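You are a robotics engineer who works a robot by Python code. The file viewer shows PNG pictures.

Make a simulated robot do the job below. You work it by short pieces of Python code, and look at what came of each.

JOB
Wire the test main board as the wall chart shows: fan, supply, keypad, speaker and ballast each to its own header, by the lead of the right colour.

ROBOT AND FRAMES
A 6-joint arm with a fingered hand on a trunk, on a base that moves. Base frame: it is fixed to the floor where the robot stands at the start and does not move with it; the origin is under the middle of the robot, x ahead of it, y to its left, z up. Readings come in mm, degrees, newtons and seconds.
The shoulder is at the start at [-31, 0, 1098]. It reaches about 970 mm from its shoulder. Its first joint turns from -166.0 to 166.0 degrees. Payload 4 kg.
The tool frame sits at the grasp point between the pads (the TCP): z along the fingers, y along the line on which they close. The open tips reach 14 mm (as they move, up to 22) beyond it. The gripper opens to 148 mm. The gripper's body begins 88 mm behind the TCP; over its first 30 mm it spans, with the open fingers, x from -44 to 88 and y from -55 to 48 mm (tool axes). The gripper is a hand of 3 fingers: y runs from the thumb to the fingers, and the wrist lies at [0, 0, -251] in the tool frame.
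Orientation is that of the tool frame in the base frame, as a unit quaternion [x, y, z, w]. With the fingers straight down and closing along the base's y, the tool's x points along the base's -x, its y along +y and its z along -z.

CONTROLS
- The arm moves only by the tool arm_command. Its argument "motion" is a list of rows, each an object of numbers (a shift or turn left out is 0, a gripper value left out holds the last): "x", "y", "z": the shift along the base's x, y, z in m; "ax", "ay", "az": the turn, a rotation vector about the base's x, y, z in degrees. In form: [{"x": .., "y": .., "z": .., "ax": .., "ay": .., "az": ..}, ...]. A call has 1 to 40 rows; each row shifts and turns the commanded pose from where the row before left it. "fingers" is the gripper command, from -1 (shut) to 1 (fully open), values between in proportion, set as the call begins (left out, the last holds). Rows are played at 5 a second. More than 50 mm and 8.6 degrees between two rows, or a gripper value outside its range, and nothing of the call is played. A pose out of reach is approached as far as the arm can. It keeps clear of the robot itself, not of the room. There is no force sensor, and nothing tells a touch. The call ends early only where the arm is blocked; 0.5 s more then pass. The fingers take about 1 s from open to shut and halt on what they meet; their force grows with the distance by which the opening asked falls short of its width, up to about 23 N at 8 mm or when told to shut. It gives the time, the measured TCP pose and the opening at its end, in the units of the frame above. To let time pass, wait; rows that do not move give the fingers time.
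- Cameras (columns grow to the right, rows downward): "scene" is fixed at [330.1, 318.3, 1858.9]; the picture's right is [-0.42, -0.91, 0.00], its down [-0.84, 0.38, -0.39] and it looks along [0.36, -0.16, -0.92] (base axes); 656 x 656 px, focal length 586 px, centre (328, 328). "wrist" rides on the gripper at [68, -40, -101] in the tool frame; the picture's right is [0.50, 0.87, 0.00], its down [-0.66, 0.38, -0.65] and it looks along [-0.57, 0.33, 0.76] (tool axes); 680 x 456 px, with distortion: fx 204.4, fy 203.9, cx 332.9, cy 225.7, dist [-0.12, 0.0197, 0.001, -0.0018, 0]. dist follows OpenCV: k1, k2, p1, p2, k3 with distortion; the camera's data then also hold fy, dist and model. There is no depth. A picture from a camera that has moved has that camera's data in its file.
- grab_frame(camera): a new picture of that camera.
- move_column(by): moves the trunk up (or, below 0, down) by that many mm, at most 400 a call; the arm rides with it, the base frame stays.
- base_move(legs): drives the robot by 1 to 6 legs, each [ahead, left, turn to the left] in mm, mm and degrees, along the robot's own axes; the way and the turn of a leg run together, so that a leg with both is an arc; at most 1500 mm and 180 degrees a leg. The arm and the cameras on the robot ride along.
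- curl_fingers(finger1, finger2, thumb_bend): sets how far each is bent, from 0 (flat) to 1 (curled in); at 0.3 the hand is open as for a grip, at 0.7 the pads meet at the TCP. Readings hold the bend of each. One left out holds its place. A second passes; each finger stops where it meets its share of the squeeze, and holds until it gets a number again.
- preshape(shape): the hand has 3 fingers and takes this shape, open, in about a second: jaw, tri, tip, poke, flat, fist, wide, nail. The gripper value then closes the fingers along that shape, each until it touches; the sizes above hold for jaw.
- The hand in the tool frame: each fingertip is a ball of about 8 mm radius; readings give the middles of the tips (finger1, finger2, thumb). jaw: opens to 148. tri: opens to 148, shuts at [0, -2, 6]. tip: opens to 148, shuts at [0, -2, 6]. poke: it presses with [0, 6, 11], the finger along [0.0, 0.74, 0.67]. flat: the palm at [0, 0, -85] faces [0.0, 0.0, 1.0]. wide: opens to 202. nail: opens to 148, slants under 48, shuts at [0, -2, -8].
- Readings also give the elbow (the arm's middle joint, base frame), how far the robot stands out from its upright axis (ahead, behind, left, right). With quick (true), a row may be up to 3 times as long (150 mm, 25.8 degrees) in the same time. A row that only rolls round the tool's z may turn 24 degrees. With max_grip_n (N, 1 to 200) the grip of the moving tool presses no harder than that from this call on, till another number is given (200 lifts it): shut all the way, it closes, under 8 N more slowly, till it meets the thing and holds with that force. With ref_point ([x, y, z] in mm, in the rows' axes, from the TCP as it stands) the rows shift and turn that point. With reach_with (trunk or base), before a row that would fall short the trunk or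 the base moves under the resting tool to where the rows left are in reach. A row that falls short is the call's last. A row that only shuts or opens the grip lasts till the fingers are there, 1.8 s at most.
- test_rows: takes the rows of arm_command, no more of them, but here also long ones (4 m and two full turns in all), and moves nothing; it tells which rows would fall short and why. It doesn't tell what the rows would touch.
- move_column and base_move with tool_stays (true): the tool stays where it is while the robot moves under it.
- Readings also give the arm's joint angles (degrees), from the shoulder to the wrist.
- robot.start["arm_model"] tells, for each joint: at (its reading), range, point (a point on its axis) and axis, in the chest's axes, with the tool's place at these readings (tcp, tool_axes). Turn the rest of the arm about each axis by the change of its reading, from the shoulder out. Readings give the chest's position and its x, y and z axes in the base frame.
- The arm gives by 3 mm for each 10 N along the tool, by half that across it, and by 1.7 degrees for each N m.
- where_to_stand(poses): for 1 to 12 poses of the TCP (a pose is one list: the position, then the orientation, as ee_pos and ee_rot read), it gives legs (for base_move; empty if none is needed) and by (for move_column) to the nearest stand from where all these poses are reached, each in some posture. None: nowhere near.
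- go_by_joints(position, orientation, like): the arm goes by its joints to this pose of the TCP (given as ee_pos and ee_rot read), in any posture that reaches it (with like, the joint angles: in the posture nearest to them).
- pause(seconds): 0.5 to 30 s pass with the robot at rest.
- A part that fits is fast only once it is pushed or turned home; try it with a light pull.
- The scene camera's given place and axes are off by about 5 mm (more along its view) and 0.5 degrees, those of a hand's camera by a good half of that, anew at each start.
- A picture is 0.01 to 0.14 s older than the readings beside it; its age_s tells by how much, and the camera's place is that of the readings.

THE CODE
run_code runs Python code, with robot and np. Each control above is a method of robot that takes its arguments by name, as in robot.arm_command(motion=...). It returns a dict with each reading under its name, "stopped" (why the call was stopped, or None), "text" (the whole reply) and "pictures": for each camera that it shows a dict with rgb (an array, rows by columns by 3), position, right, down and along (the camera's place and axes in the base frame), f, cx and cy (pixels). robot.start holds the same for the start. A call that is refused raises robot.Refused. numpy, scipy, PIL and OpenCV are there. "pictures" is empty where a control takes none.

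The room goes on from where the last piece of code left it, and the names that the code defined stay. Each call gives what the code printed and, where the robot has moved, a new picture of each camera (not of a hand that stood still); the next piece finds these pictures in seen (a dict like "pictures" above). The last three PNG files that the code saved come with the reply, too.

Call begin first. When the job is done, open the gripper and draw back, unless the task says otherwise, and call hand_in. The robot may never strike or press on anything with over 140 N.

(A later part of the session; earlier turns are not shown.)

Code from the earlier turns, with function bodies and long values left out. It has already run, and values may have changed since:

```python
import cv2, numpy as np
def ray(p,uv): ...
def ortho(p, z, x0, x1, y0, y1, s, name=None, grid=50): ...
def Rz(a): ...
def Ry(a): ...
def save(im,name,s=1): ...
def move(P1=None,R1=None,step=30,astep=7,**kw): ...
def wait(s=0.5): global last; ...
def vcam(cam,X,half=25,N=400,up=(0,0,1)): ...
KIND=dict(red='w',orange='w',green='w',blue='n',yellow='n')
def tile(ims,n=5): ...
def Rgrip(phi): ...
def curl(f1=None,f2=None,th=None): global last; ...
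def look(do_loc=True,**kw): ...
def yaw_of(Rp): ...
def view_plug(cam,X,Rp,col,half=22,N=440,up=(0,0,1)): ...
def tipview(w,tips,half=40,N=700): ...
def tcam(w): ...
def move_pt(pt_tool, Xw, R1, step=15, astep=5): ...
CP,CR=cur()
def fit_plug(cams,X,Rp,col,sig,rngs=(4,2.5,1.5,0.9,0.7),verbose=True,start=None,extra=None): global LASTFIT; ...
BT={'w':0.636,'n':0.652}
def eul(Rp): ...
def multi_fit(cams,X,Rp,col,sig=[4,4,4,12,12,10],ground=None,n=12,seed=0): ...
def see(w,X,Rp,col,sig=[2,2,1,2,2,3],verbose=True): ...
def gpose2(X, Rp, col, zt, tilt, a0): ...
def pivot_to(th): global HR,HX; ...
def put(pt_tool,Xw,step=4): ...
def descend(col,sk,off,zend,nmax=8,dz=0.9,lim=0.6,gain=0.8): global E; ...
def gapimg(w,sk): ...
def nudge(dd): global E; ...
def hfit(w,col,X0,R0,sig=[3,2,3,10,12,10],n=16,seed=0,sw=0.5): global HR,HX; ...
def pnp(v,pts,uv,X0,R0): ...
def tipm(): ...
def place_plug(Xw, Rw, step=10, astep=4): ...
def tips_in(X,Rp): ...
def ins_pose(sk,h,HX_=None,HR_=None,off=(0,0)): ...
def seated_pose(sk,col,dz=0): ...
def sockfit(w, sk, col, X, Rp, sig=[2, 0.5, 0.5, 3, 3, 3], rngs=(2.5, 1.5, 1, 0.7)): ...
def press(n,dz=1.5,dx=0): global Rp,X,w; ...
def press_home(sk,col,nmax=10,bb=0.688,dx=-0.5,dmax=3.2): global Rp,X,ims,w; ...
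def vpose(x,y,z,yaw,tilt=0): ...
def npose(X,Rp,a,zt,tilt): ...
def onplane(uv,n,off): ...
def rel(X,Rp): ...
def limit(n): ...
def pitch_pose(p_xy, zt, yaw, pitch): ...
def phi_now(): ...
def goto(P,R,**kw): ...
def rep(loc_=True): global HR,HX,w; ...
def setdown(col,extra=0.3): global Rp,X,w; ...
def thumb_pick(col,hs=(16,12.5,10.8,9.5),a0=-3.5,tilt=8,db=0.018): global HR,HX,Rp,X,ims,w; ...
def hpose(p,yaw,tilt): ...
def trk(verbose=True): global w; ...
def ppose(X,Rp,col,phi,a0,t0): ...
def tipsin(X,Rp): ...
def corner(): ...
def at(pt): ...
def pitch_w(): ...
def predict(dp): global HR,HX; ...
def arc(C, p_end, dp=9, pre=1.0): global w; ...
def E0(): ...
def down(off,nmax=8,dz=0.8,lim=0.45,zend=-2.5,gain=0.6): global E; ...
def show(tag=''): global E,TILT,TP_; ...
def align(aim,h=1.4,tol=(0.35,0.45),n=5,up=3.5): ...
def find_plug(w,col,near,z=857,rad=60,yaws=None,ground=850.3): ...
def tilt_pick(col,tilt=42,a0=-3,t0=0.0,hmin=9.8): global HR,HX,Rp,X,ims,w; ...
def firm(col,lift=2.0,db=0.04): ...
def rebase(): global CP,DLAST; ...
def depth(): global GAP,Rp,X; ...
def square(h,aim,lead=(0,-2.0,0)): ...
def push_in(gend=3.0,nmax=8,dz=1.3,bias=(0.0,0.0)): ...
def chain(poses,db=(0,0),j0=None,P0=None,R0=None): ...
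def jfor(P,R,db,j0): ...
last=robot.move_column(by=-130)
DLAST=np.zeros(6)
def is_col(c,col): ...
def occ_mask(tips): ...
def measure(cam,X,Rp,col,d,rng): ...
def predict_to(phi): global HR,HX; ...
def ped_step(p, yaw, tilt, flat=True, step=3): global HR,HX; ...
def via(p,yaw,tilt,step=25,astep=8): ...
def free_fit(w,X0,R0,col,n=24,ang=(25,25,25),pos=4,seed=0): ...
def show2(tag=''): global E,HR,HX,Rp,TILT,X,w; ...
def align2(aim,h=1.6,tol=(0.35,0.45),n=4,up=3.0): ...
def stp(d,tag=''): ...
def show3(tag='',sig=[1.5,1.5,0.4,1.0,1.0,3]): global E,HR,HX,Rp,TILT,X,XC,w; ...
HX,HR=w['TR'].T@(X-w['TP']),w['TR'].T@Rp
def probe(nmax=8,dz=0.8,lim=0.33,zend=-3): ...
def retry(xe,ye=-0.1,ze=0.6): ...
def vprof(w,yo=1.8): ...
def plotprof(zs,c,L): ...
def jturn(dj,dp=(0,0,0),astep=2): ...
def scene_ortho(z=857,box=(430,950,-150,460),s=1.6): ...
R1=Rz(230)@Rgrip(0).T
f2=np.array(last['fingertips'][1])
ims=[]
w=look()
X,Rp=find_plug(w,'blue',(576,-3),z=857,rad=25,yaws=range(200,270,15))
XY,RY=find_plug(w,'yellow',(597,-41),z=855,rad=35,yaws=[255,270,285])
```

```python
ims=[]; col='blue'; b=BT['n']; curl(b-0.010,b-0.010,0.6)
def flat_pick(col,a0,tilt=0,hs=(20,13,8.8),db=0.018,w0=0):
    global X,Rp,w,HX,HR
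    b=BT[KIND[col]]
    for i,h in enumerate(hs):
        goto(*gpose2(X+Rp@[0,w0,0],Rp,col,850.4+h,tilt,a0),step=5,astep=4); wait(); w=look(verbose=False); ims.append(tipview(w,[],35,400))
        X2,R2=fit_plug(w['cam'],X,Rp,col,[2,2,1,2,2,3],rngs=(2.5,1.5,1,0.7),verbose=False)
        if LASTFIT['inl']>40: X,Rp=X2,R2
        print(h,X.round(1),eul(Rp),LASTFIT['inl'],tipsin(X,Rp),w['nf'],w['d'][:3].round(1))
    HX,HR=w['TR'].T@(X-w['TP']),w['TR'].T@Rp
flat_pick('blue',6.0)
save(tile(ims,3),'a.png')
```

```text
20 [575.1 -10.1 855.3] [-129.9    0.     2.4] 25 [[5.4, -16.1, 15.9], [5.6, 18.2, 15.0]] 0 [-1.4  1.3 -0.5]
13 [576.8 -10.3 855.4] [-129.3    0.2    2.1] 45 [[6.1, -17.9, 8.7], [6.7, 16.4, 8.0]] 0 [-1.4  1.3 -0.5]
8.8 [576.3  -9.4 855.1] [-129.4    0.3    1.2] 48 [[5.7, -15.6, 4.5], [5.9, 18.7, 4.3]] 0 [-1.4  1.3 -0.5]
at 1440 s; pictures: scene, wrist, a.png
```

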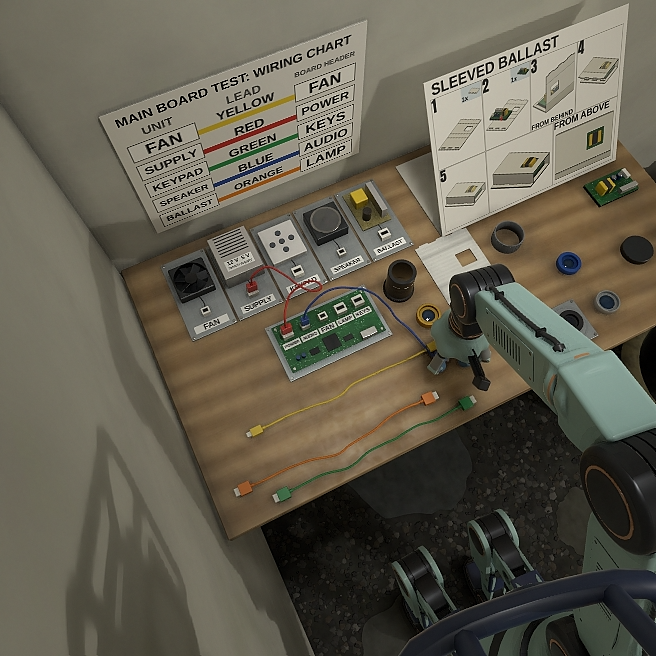

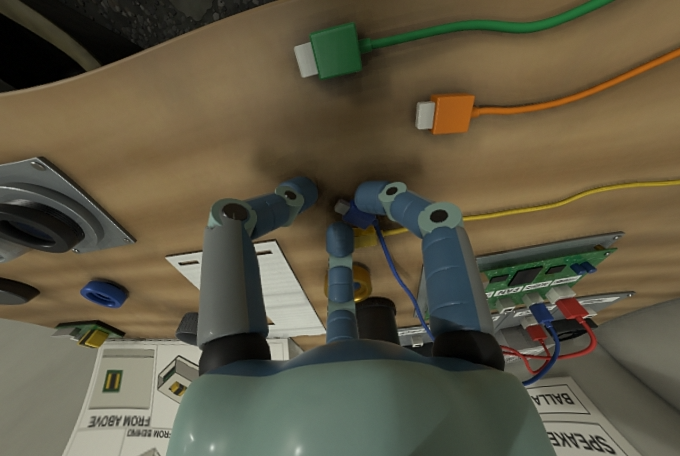

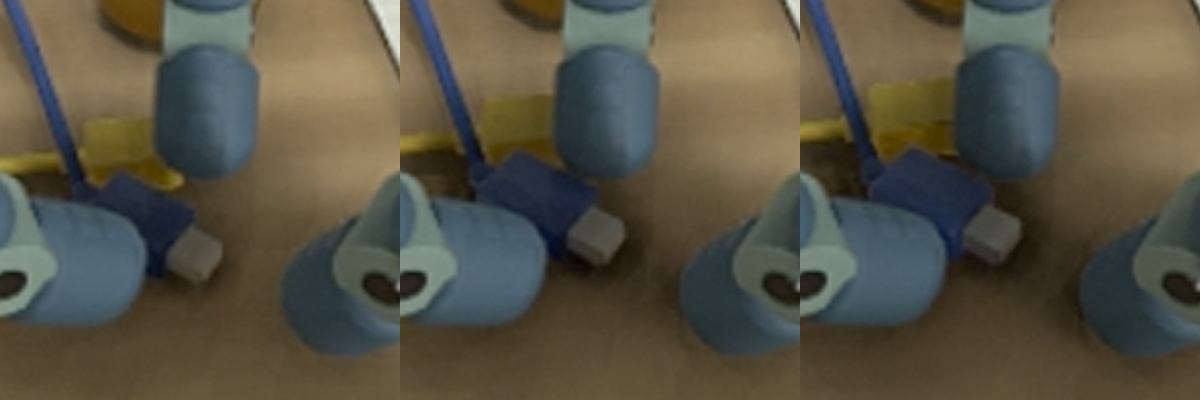

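```python
ims=[]
move(CP+[0.8,-0.7,-0.6]); curl(b+0.014,b+0.014,0.6); wait(); trk(); print(last['fingertips'])
move(CP+[-3,0,6],step=2); wait(); trk(); print(last['fingertips'], eul(w['TR']@HR))
save(np.hstack(ims+[view_plug(tcam(w),HX,HR,col,30,400,(0,0,-1))]),'a.png')
```

```text
X [ 0.9 13.9  8. ] phi 1.4 w [-1.    0.05 -0.03] inl 30 / 38 tips [[6.9, -12.7, 3.5], [7.7, 12.8, 2.9]]
[[13.3, 6.3, 5.0], [-12.2, 6.8, 4.9], [-0.3, -26.2, 5.6]]
  X [ 0.8 13.9  8.2] phi 0.7 w [-1.    0.04 -0.03] inl 34 / 43 tips [[7.0, -12.7, 3.7], [7.6, 12.8, 3.0]]
[[13.3, 6.3, 5.0], [-12.2, 6.8, 4.9], [-0.3, -26.2, 5.6]] [-126.6    1.1    1.6]
at 1444 s; pictures: scene, wrist, a.png
```

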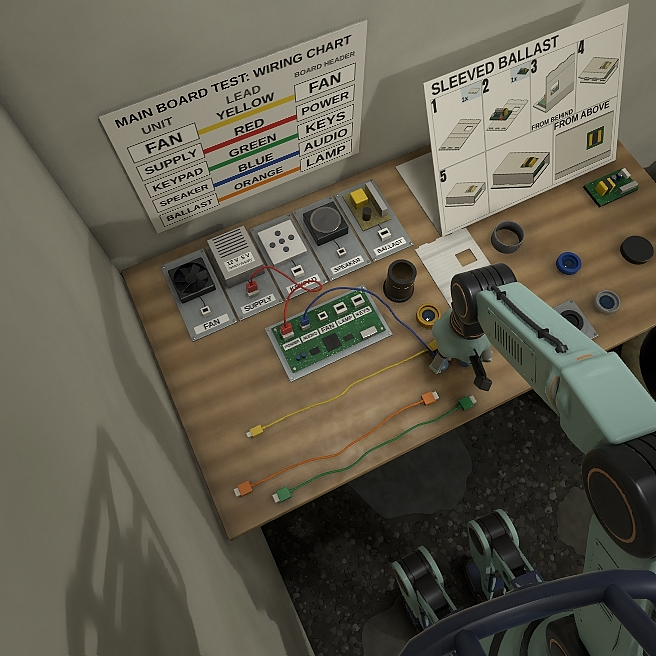

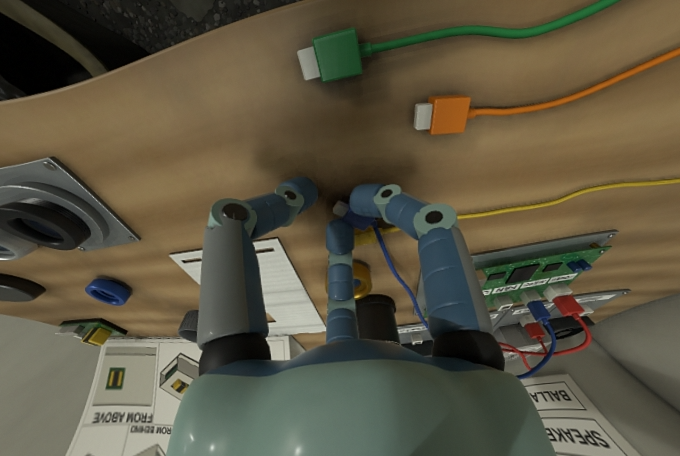

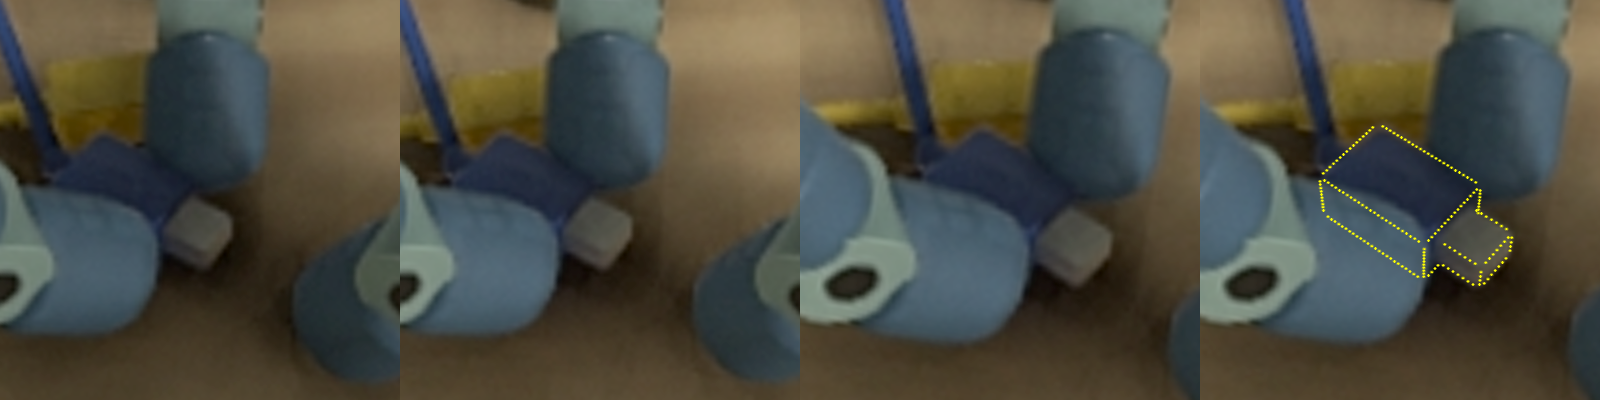

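```python
ims=[]
move(CP+[-4,0,8],step=4)
pt=HX.copy(); move_pt(pt,np.array([572,-9,868.5])-DLAST[:3],Rz(186)@Rgrip(0).T,step=5,astep=5); wait(); trk()
XY,RY=multi_fit(w['cam'],XY,RY,'yellow',sig=[3,3,1,3,3,8],ground=850.3,n=10)
print(at(HX).round(1),eul(w['TR']@HR),w['nf'],w['d'].round(1))
save(np.hstack([tipview(w,[],45,450),view_plug(w['cam'],XY,RY,'yellow',35,450)]),'a.png')
```

```text
X [ 0.3 14.1  9.1] phi -6.9 w [-1.   -0.02 -0.07] inl 34 / 47 tips [[8.6, -12.6, 4.0], [7.4, 12.9, 2.5]]
multi [598.7 -11.8 855.6] [-86.3  -2.2  -1.1] (39, 44) lowest 850.3
[570.2 -12.4 868.4] [-175.6   -6.9    3.8] 5 [-3.6 -1.5  0.3  0.1  0.  -0.1]
at 1448 s; pictures: scene, wrist, a.png
```

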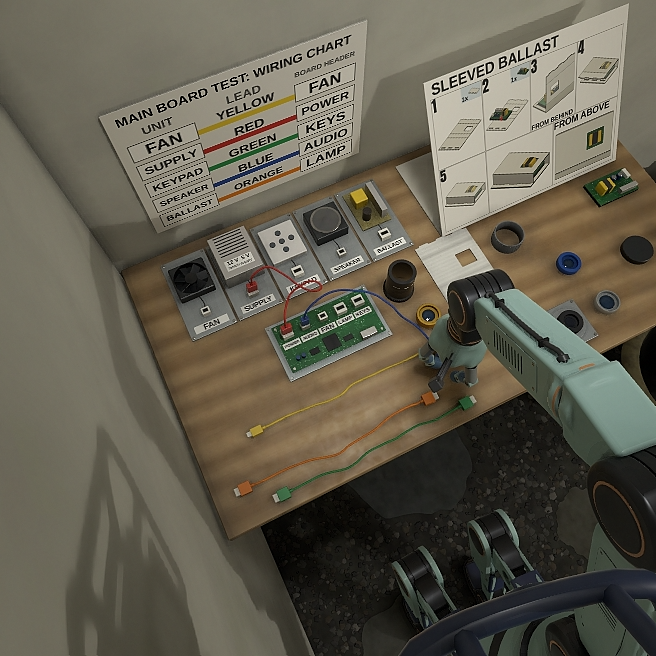

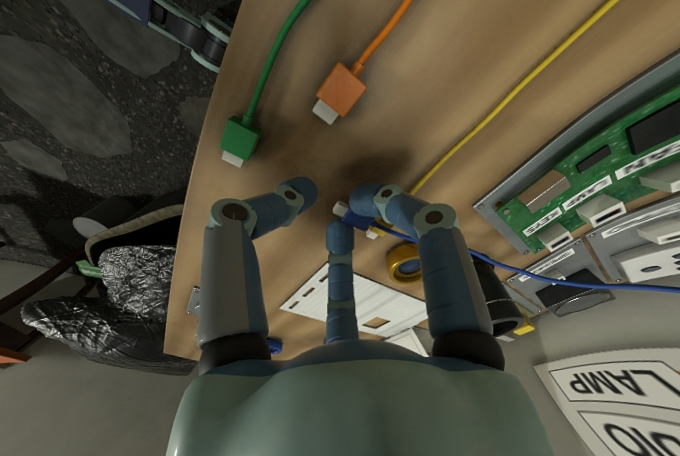

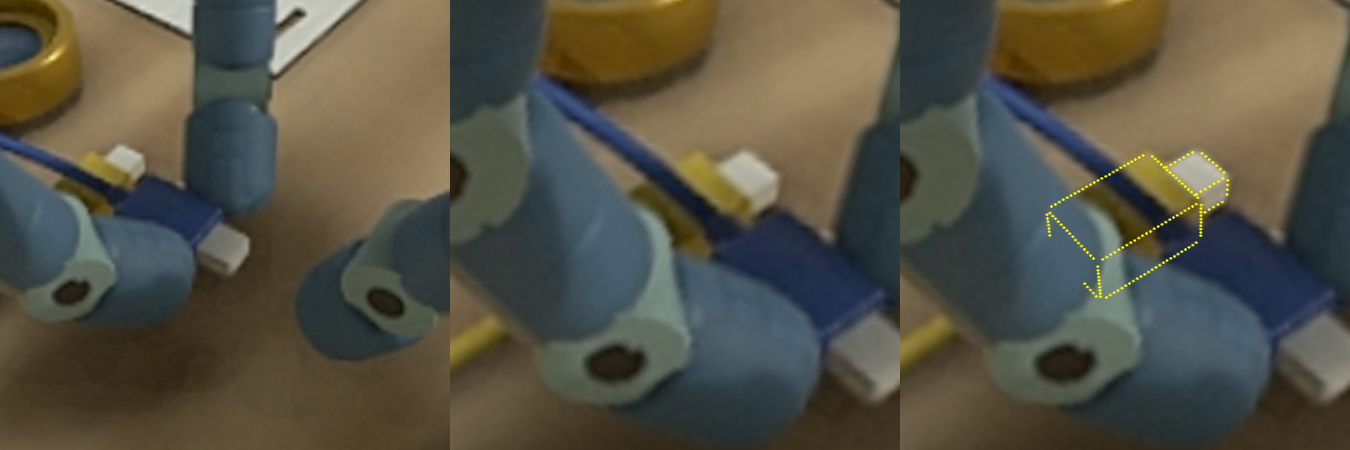

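```python
ims=[]
move(CP+np.r_[XY[0]-7-12.5,XY[1]-1,864]-at(HX),step=4); wait(); trk(False); print(at(HX).round(1),eul(w['TR']@HR),at(tipm()).round(1))
move(CP+[0,0,862.0-at(tipm())[2]],step=2); wait(); predict_to(12); trk(); print(at(HX).round(1),eul(w['TR']@HR),at(tipm()).round(1))
curl(b-0.012,b-0.012,0.6); wait(); w=look(verbose=False); ims.append(tipview(w,[],30,400))
move(CP+[0,0,12],step=4); wait(); w=look(verbose=False)
X,Rp=multi_fit(w['cam'],np.r_[at(HX)[:2],858],Rz(184)@Ry(15),col,sig=[3,3,2,5,8,8],ground=850.3,n=10)
save(np.hstack(ims),'a.png'); save(view_plug(w['cam'],X,Rp,col,35,450),'b.png')
```

```text
[578.8 -12.4 863.8] [-175.4   -6.4    4.7] [571.2 -12.9 868. ]
  X [ 0.5 14.5  7.6] phi 5.3 w [-1.    0.   -0.07] inl 40 / 58 tips [[7.8, -12.6, 4.2], [7.5, 12.8, 2.6]]
[580.  -12.8 859.7] [-173.4    5.3    3.6] [572.1 -13.6 862.3]
multi [580.6 -15.3 857.9] [-164.5   14.8   -0.4] (62, 76) lowest 850.6
at 1454 s; pictures: scene, wrist, a.png, b.png
```

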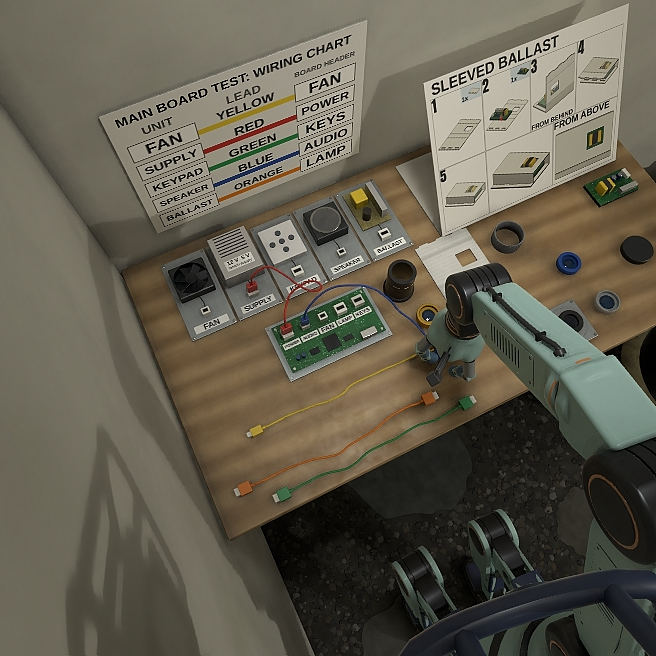

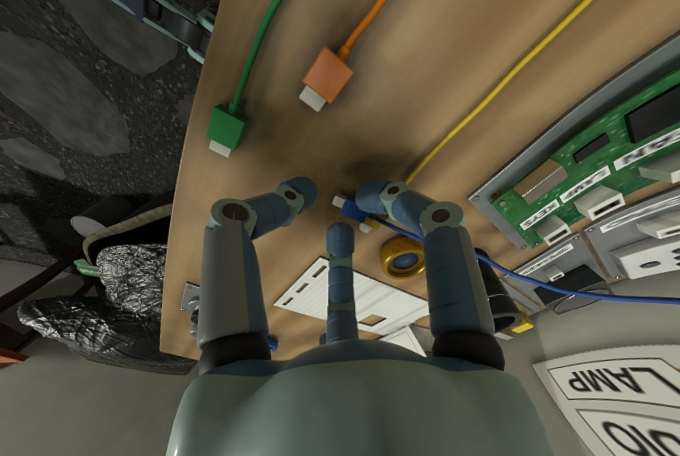

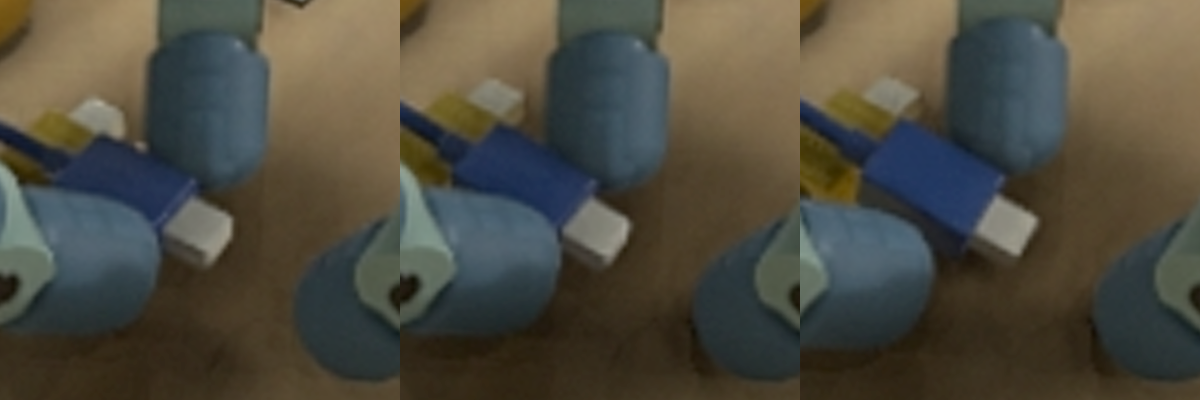

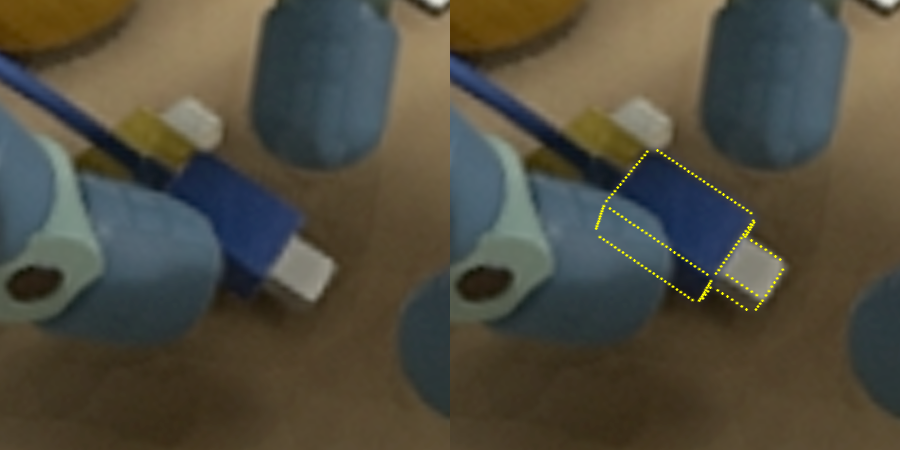

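```python
chain([('pick',gpose2(X,Rp,col,880,42,-2.5)),('pick',gpose2(X,Rp,col,860,42,-2.5))])
pt=tipm(); move(CP+[0,0,8]); 
tilt_pick(col,42,-2.5,-0.5,9.6)
```

```text
pick           [  0.  41.   0.  59. -11. 109. -15.] e0.0 tube 19
pick           [  0.  42.   0.  60. -10. 107. -14.] e0.0 ring 6
  see [582.6 -16.1 858. ] [-162.1   17.7    0.5] 29 33
[[-10.8, -19.0, 17.0], [-9.2, 16.6, 16.2]] [-1.3 -2.  -0.4] 3
  see [581.7 -16.  857.7] [-162.    17.8    0.4] 32 36
[[-6.4, -18.2, 6.6], [-6.1, 17.4, 5.5]] [-2.1 -1.8 -1.1] 2
  see [582.3 -15.9 857.3] [-158.    16.9    1.4] 31 33
[[-5.2, -17.7, 2.9], [-2.5, 18.7, 2.7]] [-1.6 -2.4 -0.7] 2
  see [584.1 -15.1 856.8] [-156.1   17.2    1.8] 38 42
[[-2.7, -15.9, 3.2], [-2.3, 17.1, 1.1]] [-0.8 -3.2  0.1] [-1.3, 41.0, 0.0, 61.3, -13.4, 105.5, -18.2]
at 1464 s; pictures: scene, wrist, a.png, b.png
```

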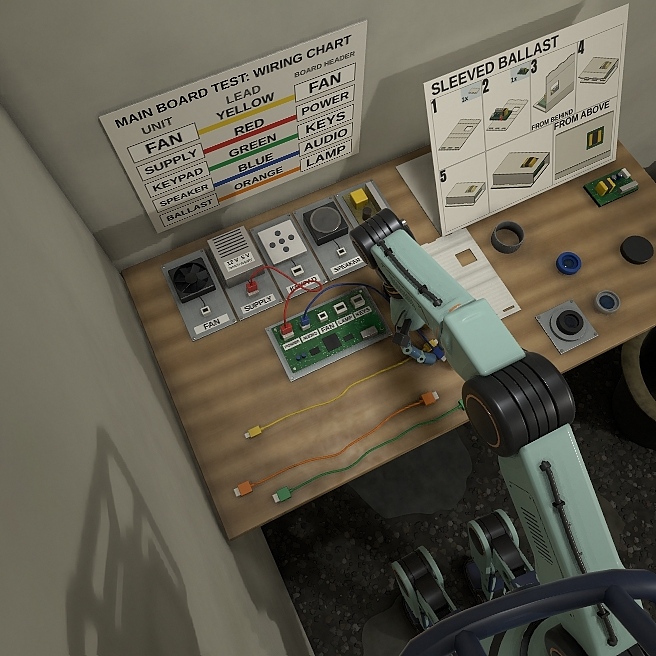

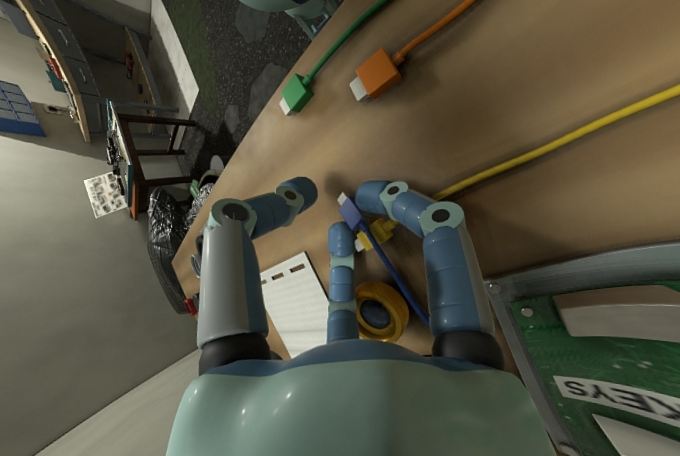

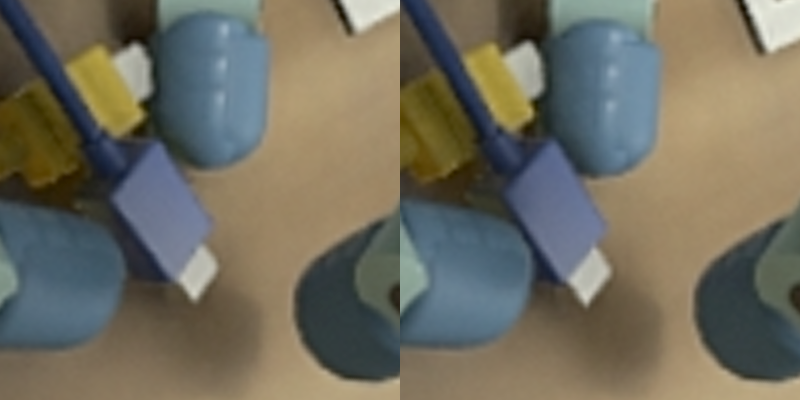

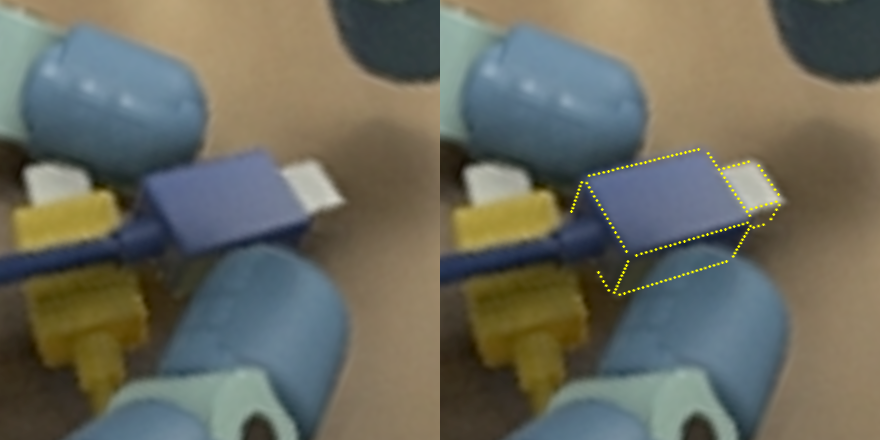

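```python
def is_col(c,col):
    c=np.asarray(c,float); s=c.sum(-1)+1e-3; r,g,b=c[...,0]/s,c[...,1]/s,c[...,2]/s
    if col=='white': return (r-b<0.125)&(abs(g-r)<0.03)&(r>b-0.02)&(s>100)
    return {'red':r-g>0.17,'orange':(r-b>0.3)&(r-g>0.17),'green':(g-r>0.15)&(g-b>0.08),'blue':((b-g)-0.5*(g-r)>0.06)&(b-g>0.06),'yellow':(g-b>0.2)&(r-g<0.11)}[col]
X,Rp=multi_fit(w['cam'],X,Rz(197)@Ry(15),col,sig=[2,2,1.5,4,6,6],ground=850.3,n=10); print(tipsin(X,Rp))
HX,HR=w['TR'].T@(X-w['TP']),w['TR'].T@Rp; print(phi_now(),HR[:,1].round(2))
save(view_plug(w['cam'],X,Rp,col,25,500),'b.png')
```

```text
multi [584.1 -14.7 857.6] [-156.    17.3   -0.8] (66, 70) lowest 849.6
[[-2.3, -15.6, 1.8], [-1.8, 17.4, 1.2]]
59.32739385942622 [-1.    0.04 -0.02]
at 1464 s; pictures: b.png
```

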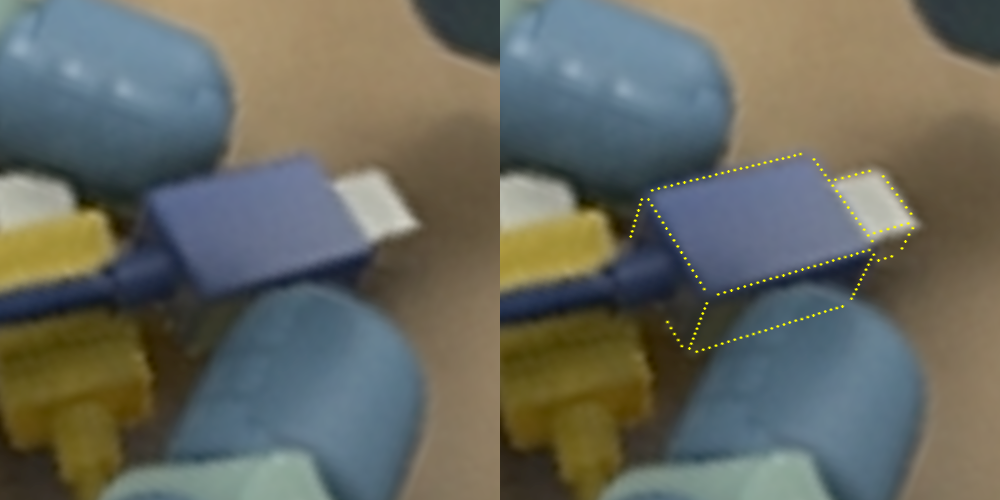

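```python
ims=[]
ah=Rp[:,0]*[1,1,0]; ah/=np.linalg.norm(ah)
move(CP-3*ah-0.8*Rp[:,1]*-1*0+[0,0,-0.3]); wait(); w=look(verbose=False); X,Rp=see(w,X,Rp,col,sig=[2,2,1.2,3,4,3]); print(tipsin(X,Rp))
HX,HR=w['TR'].T@(X-w['TP']),w['TR'].T@Rp
firm(col); move(CP+[0,0,14],step=5); wait(); trk()
save(np.hstack([ims[-1],view_plug(tcam(w),HX,HR,col,30,400,(0,0,-1))]),'a.png')
```

```text
see [584.9 -14.4 856.9] [-156.4   15.3   -0.6] 73 84
[[-4.5, -15.7, 0.8], [-5.2, 15.3, 0.7]]
  X [-2.1  6.4 11.8] phi 64.4 w [-1.   -0.03  0.06] inl 35 / 48 tips [[-5.1, -13.4, 2.0], [-2.0, 14.1, 4.0]]
  X [ 0.3  7.6 11.7] phi 54.6 w [-1.    0.03  0.09] inl 64 / 76 tips [[-3.6, -13.0, 3.2], [-3.2, 12.4, 3.8]]
[0.66, 0.66, 0.6] [[12.7, 6.6, 5.8], [-12.6, 6.8, 8.1]]
  X [ 0.3  7.6 11.6] phi 54.7 w [-0.99  0.04  0.1 ] inl 65 / 76 tips [[-3.5, -12.9, 3.0], [-3.1, 12.5, 3.7]]
at 1471 s; pictures: scene, wrist, a.png
```

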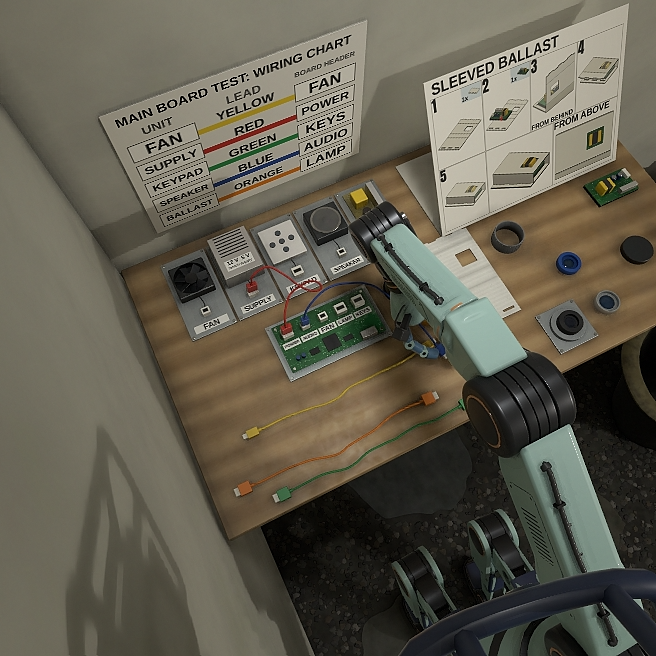

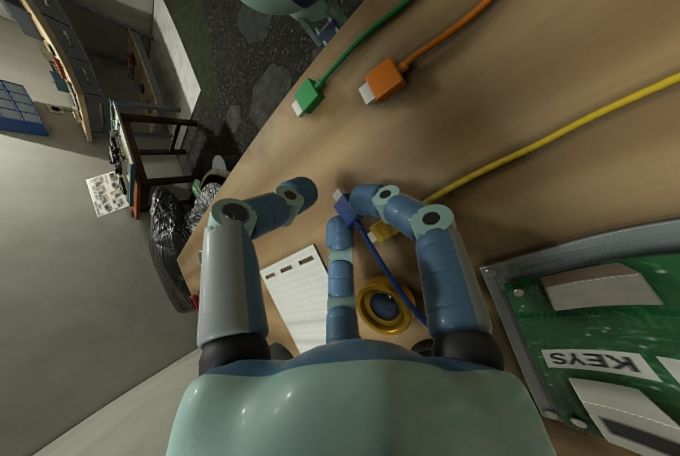

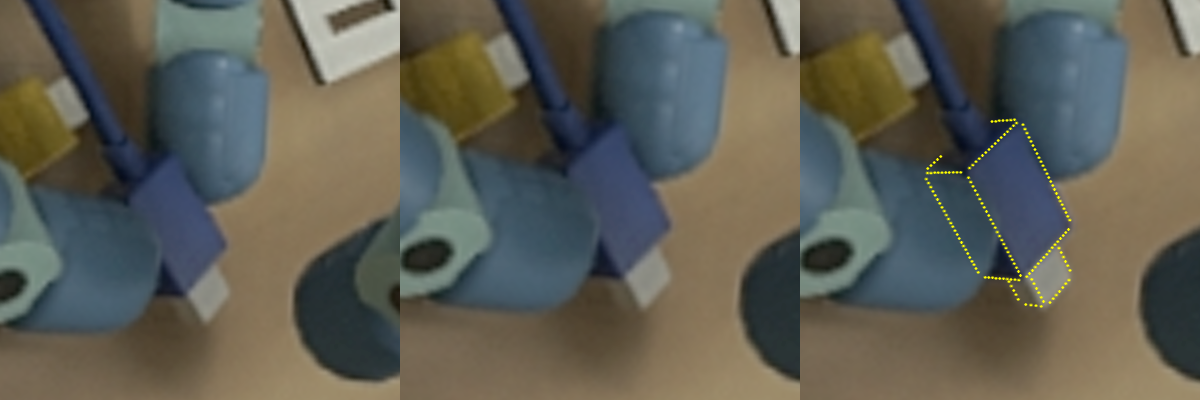

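```python
ims=[]
XY,RY=multi_fit(w['cam'],XY,RY,'yellow',sig=[4,4,1,3,3,10],ground=850.3,n=12); v1=view_plug(w['cam'],XY,RY,'yellow',30,400)
yw=yaw_of(RY)%360; print(yw)
Rq=Rz(yw)@Ry(2)@HR.T
chain([('mid',hpose([590,-14,885],235,45)),('ped',(XY+[0,0,20]-Rq@HX,Rq)),('ped',(XY+[0,0,7]-Rq@HX,Rq))])
save(v1,'a.png')
```

```text
multi [596.1 -16.6 855.8] [-87.7  -2.6  -1.1] (6, 6) lowest 850.4
272.27815370500525
mid            [-10.  34.   0.  73. -32.  96. -37.] e0.0 ring 23
ped            [-19.  22.   0. 103. -60.  73. -38.] e0.0 ring 13
ped            [-19.  23.   0. 103. -60.  72. -37.] e0.0 ring 10
at 1471 s; pictures: a.png
```

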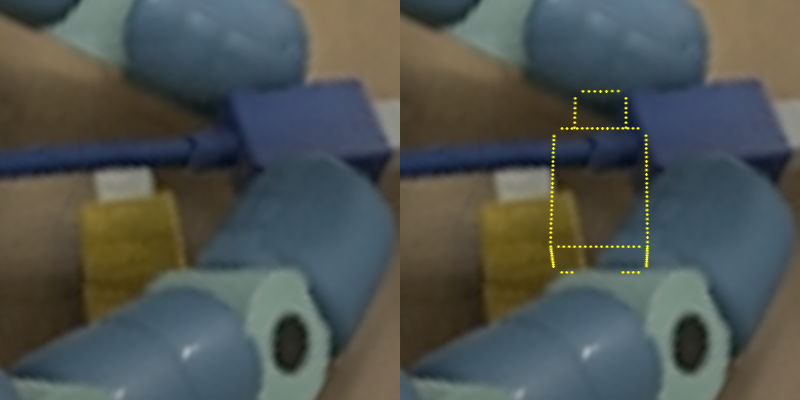

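```python
ims=[]
via([592,0,885],238,45,step=10,astep=6); via([592,22,884],272,52,step=10,astep=6); wait(); trk()
XY,RY=find_plug(w,'yellow',(606,-2),z=855,rad=25,yaws=[260,275,290]); print(w['nf'],w['d'].round(1))
save(np.hstack([ims[-1],view_plug(w['cam'],XY,RY,'yellow',30,400)]),'a.png')
```

```text
X [-0.   7.6 11.7] phi 54.5 w [-0.99  0.03  0.15] inl 63 / 78 tips [[-3.1, -12.1, 2.5], [-3.7, 11.9, 4.2]]
multi [613.6 -10.8 857.1] [-100.8   12.7    0. ] (8, 8) lowest 850.2
0 [-1.9 -3.1  0.4  0.   0.1 -0.2]
at 1475 s; pictures: scene, wrist, a.png
```

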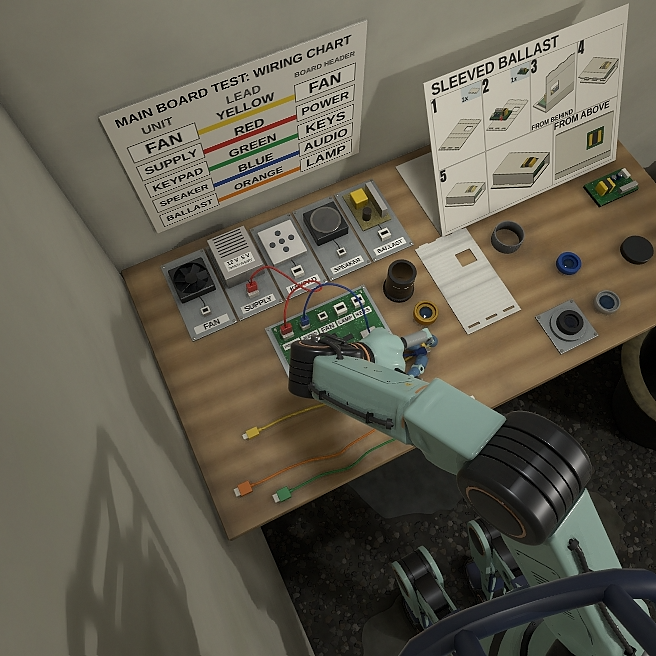

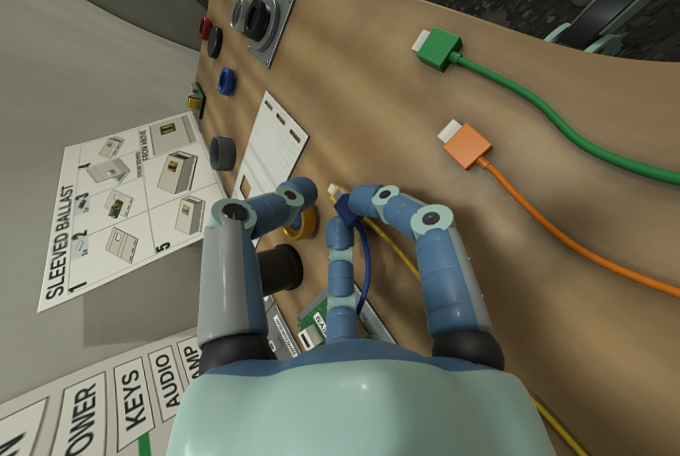

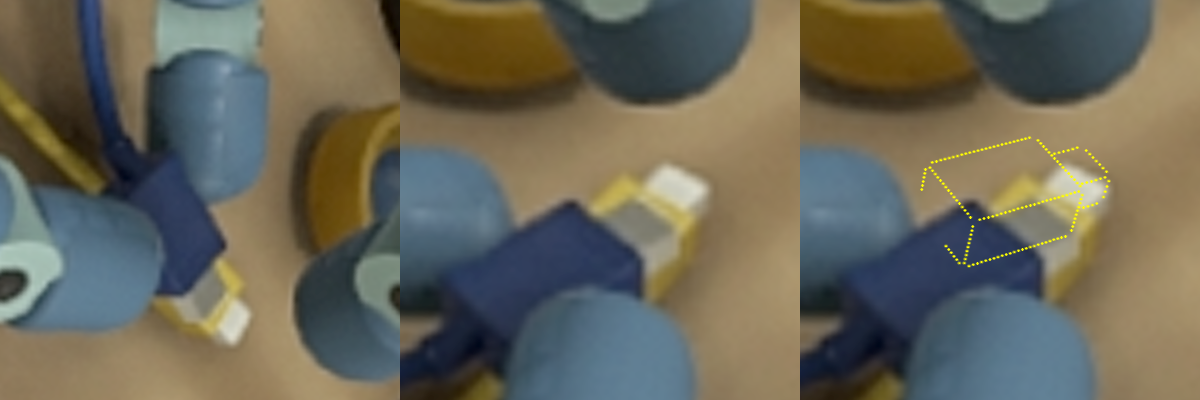

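```python
v=vcam(w['cam'],XY,30,400)
def onz(v,uv,z):
    d=ray(v,np.array([uv],float))[0]; o=np.array(v['position']); return o+d*(z-o[2])/d[2]
n_=onz(v,(278,186),858.1); c1=onz(v,(228,176),860); c2=onz(v,(298,222),860); print(n_,c1,c2)
e=c1-c2; yw=np.degrees(np.arctan2(e[1],e[0]))-90; print(yw)
RY=Rz(yw); XY=np.r_[(n_-13.8*RY[:,0])[:2],855.2]
XY,RY=fit_plug(w['cam'],XY,RY,'yellow',[1.5,1.5,0.3,1,1,5],rngs=(1.5,1,0.7),verbose=True); print(XY,eul(RY))
s0=robot.start['pictures']['scene']; s1=robot.grab_frame(camera='scene')['pictures']['scene']
save(np.hstack([view_plug(w['cam'],XY,RY,'yellow',30,400),ortho(s0,857,620,720,-90,10,4,grid=20),ortho(s1,857,620,720,-90,10,4,grid=20)]),'a.png')
```

```text
[606.9  -20.68 858.1 ] [612.22 -15.32 860.  ] [598.71 -16.37 860.  ]
-85.54811373947454
plug fit [-0.66 -0.92 -0.05  0.05  0.05  5.98] n 25 inl 23 med px 0.17
[604.86  -6.33 855.15] [-79.6   0.1   0.1]
at 1475 s; pictures: a.png
```

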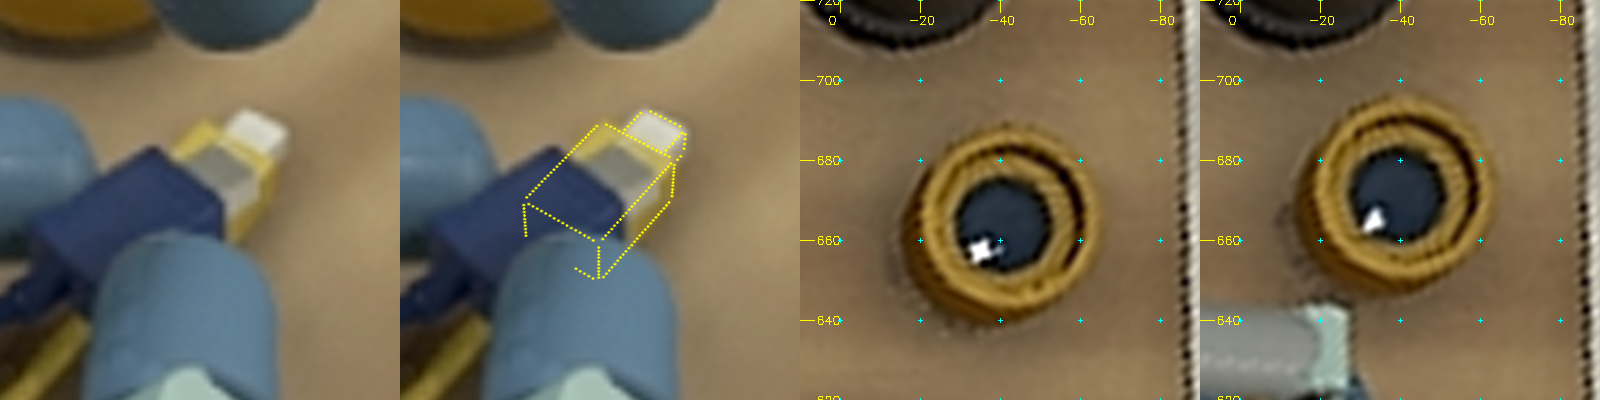

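```python
ims=[]; DLAST[2]=0.0
yw=yaw_of(RY); p=XY+RY@[-2.5,0,0]
ped_step([p[0],p[1],873],yw,57,flat=False,step=8)
ped_step([p[0],p[1],868.0],yw,57,flat=False)
curl(b+0.011,b+0.011,0.6); wait(); trk(); print(last['fingertips'])
ped_step([p[0],p[1],866.0],yw,57,step=1)
save(np.hstack(ims),'a.png'); save(view_plug(tcam(w),HX,HR,col,30,400,(0,0,-1)),'b.png')
```

```text
Traceback (most recent call last):
  File "code236", line 3, in <module>
    ped_step([p[0],p[1],873],yw,57,flat=False,step=8)
    ~~~~~~~~^^^^^^^^^^^^^^^^^^^^^^^^^^^^^^^^^^^^^^^^^
  File "code183", line 9, in ped_step
    move_pt(pt,np.array(p)-[DLAST[0],DLAST[1],0],R1,step=step,astep=4); wait()
    ~~~~~~~^^^^^^^^^^^^^^^^^^^^^^^^^^^^^^^^^^^^^^^^^^^^^^^^^^^^^^^^^^^
  File "code34", line 10, in move_pt
    r=cmd(rows); e=resid(); RES.append(e)
  File "code63", line 27, in cmd
    if v<5 and v<c0[k]-0.01: raise RuntimeError('clearance %s %.0f at %s'%(k,v,P.round(0)))
                             ^^^^^^^^^^^^^^^^^^^^^^^^^^^^^^^^^^^^^^^^^^^^^^^^^^^^^^^^^^^^^^
RuntimeError: clearance ring 1 at [605.   1. 883.]
at 1475 s; pictures: none, as the robot has not moved
```

```python
def hand_spheres():
    S=[(75,-48,-106,17),(55,-35,-120,14),(0,0,-115,54),(0,0,-170,50),(0,0,-251,75)]
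    for u,t in zip(([0.866,0.5],[-0.866,0.5],[0,-1]),last['fingertips']):
        t=np.array(t); u=np.array([u[0],u[1],0.]); S.append((*t,8))
        r=float(u@t); pr=np.clip(43+0.45*r,30,75); kn=u*pr+[0,0,-40]; dj=t+u*20+[0,0,-14]
        S+=[(*(t+dj)/2,10),(*dj,12),(*(dj+kn)/2,11),(*kn,12),(*(kn*0.5+0.5*(u*38+[0,0,-88])),12)]
    return np.array(S,float)
RING=np.array([658.4,-24.2])
def clearance(P,R,S=None):
    S=hand_spheres() if S is None else S; X=S[:,:3]@R.T+P; r=S[:,3]; out={}
    out['wall']=((441+0.0375*(X[:,0]-440)+5-X[:,1])-r).min()
    out['back']=((985-0.0375*(X[:,1]-460)-X[:,0])-r).min()
    def cyl(c,rad,top): return (np.hypot(np.maximum(np.hypot(X[:,0]-c[0],X[:,1]-c[1])-rad,0),np.maximum(X[:,2]-top,0))-r).min()
    out['tube']=cyl((735,-5),29,922); out['ring']=cyl(RING,24,870)
    def bx(lo,hi): return (np.linalg.norm(np.maximum(np.maximum(np.array(lo)-X,X-np.array(hi)),0),axis=1)-r).min()
    out['supply']=bx([864,208,850],[960,292,892])+4; out['sign']=bx([790,-600,850],[1000,-135,1200])
    return out
R1=Rz(yw)@Rgrip(57).T; print(clearance(np.array([p[0],p[1],864])-R1@tipm(),R1))
R1=Rz(204)@Rgrip(42).T; print(clearance(np.array([588,-13,860])-R1@tipm(),R1))
```

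```text
{'wall': np.float64(170.54674835163607), 'back': np.float64(351.32779494663805), 'tube': np.float64(66.12256978024081), 'ring': np.float64(13.231493761557907), 'supply': np.float64(250.34908455472606), 'sign': np.float64(204.34377573822366)}
{'wall': np.float64(326.5406603269437), 'back': np.float64(184.36743035909035), 'tube': np.float64(7.673253326086481), 'ring': np.float64(-4.679371239104363), 'supply': np.float64(184.70709813276954), 'sign': np.float64(121.98420913195616)}
at 1475 s; pictures: none, as the robot has not moved
```

```python
ims=[]
ped_step([p[0],p[1],873],yw,57,flat=False,step=8)
ped_step([p[0],p[1],868.0],yw,57,flat=False)
curl(b+0.011,b+0.011,0.6); wait(); trk(); print(last['fingertips'])
ped_step([p[0],p[1],866.0],yw,57,step=1)
save(np.hstack(ims),'a.png'); save(view_plug(tcam(w),HX,HR,col,30,400,(0,0,-1)),'b.png')
```

```text
tilt 57 phi 52.4 eul [-87.   -4.5  -7.3] X [604.3  -7.4 870.1] tips [[-2.6, -12.0, 2.2], [-3.8, 11.8, 4.3]] inl 72 d [-1.9 -3.1  0. ] 0
tilt 57 phi 52.8 eul [-86.9  -4.1  -7.4] X [604.3  -7.4 865.1] tips [[-2.7, -12.0, 2.1], [-3.8, 11.8, 4.2]] inl 71 d [-1.9 -3.1  0. ] 0
  X [ 0.7  6.7 11.3] phi 56.6 w [-0.99 -0.04  0.13] inl 77 / 86 tips [[-3.6, -14.1, 1.2], [-6.4, 13.4, 3.5]]
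[[14.1, 8.2, 5.8], [-13.5, 6.7, 5.9], [-0.4, -27.4, 5.9]]
tilt 57 phi 55.9 eul [-79.8  -1.   -3.1] X [606.   -8.8 864.5] tips [[-4.1, -12.7, 0.0], [-5.4, 12.4, 2.8]] inl 79 d [-1.9 -3.1  0. ] 0
at 1482 s; pictures: scene, wrist, a.png, b.png
```

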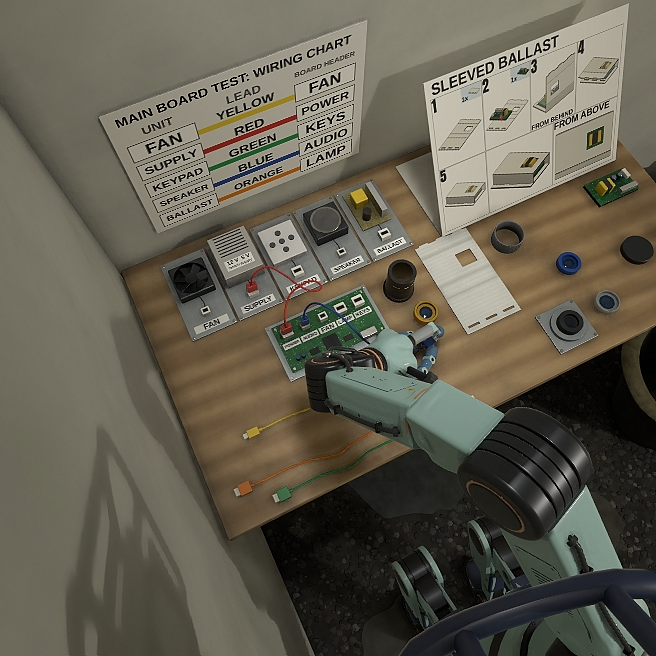

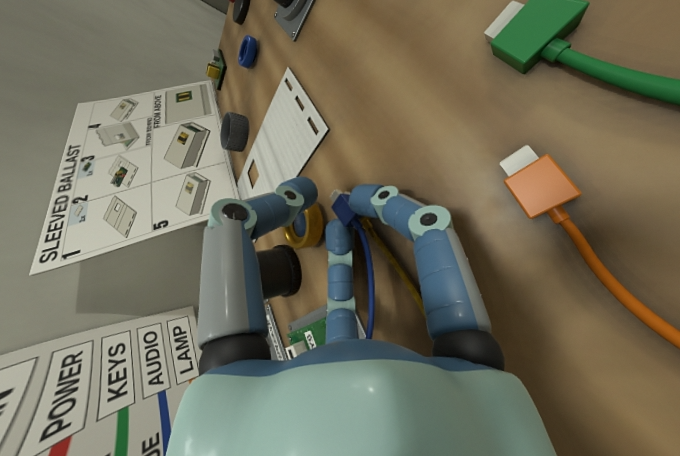

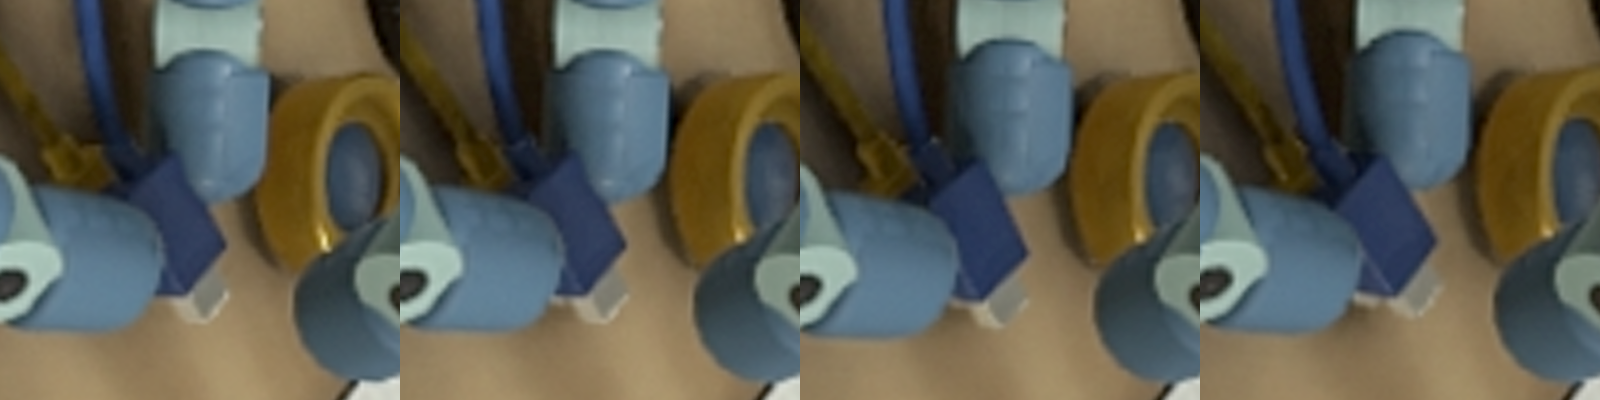

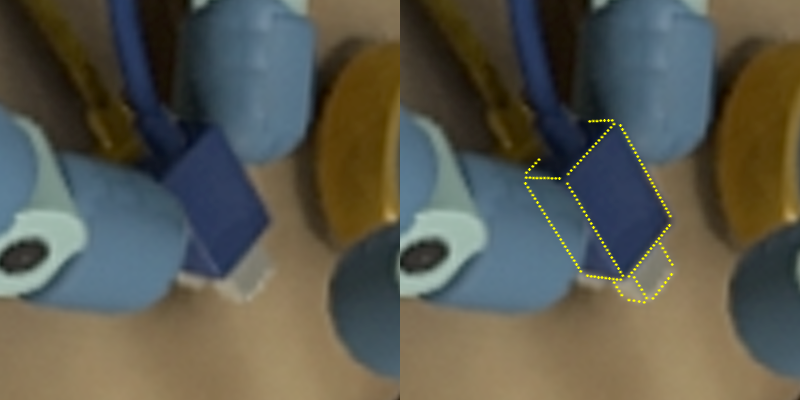

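```python
ims=[]
move(CP+[0,0,-1.4]); wait(); trk()
firm(col); move(CP+[0,0,16],step=5); wait(); trk()
save(np.hstack(ims),'a.png'); save(view_plug(tcam(w),HX,HR,col,30,400,(0,0,-1)),'b.png')
chain([('a',hpose([610,50,910],250,30)),('b',hpose([670,90,945],215,0)),('c',hpose([770,85,950],188,-22)),('ins',ins_pose('uSPEAKER',25)),('ins',ins_pose('uSPEAKER',-5))])
```

```text
X [-0.3  5.2 10.7] phi 55.9 w [-1.    0.05  0.04] inl 80 / 91 tips [[-4.1, -12.6, -0.2], [-6.5, 12.4, 3.2]]
  X [ 1.7  4.1 10.8] phi 56.0 w [-0.98  0.01  0.2 ] inl 83 / 92 tips [[-3.6, -12.8, -1.1], [-6.6, 12.7, 1.8]]
  X [-2.3  3.4 10.2] phi 38.0 w [-0.96  0.09  0.28] inl 41 / 59 tips [[-1.7, -11.6, -2.3], [-8.3, 11.6, 0.6]]
[0.68, 0.64, 0.6] [[9.3, 5.2, 7.6], [-14.4, 10.6, 7.9]]
  X [-0.9  5.9 10.6] phi 36.6 w [-0.95  0.08  0.29] inl 18 / 29 tips [[0.8, -10.1, 0.5], [-10.0, 10.1, -0.4]]
a              [-15.  25.   0.  79. -27.  85. -47.] e0.0 ring 62
b              [ -6.  21.   0.  73.  -1.  74. -28.] e0.0 tube 59
c              [-5. 22.  0. 74.  0. 50. -3.] e0.0 tube 49
ins            [-11.  28.   0.  87. -84.  26.  92.] e0.0 tube 37
ins            [-11.  30.   0.  88. -91.  26. 100.] e0.0 tube 22
at 1489 s; pictures: scene, wrist, a.png, b.png
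```

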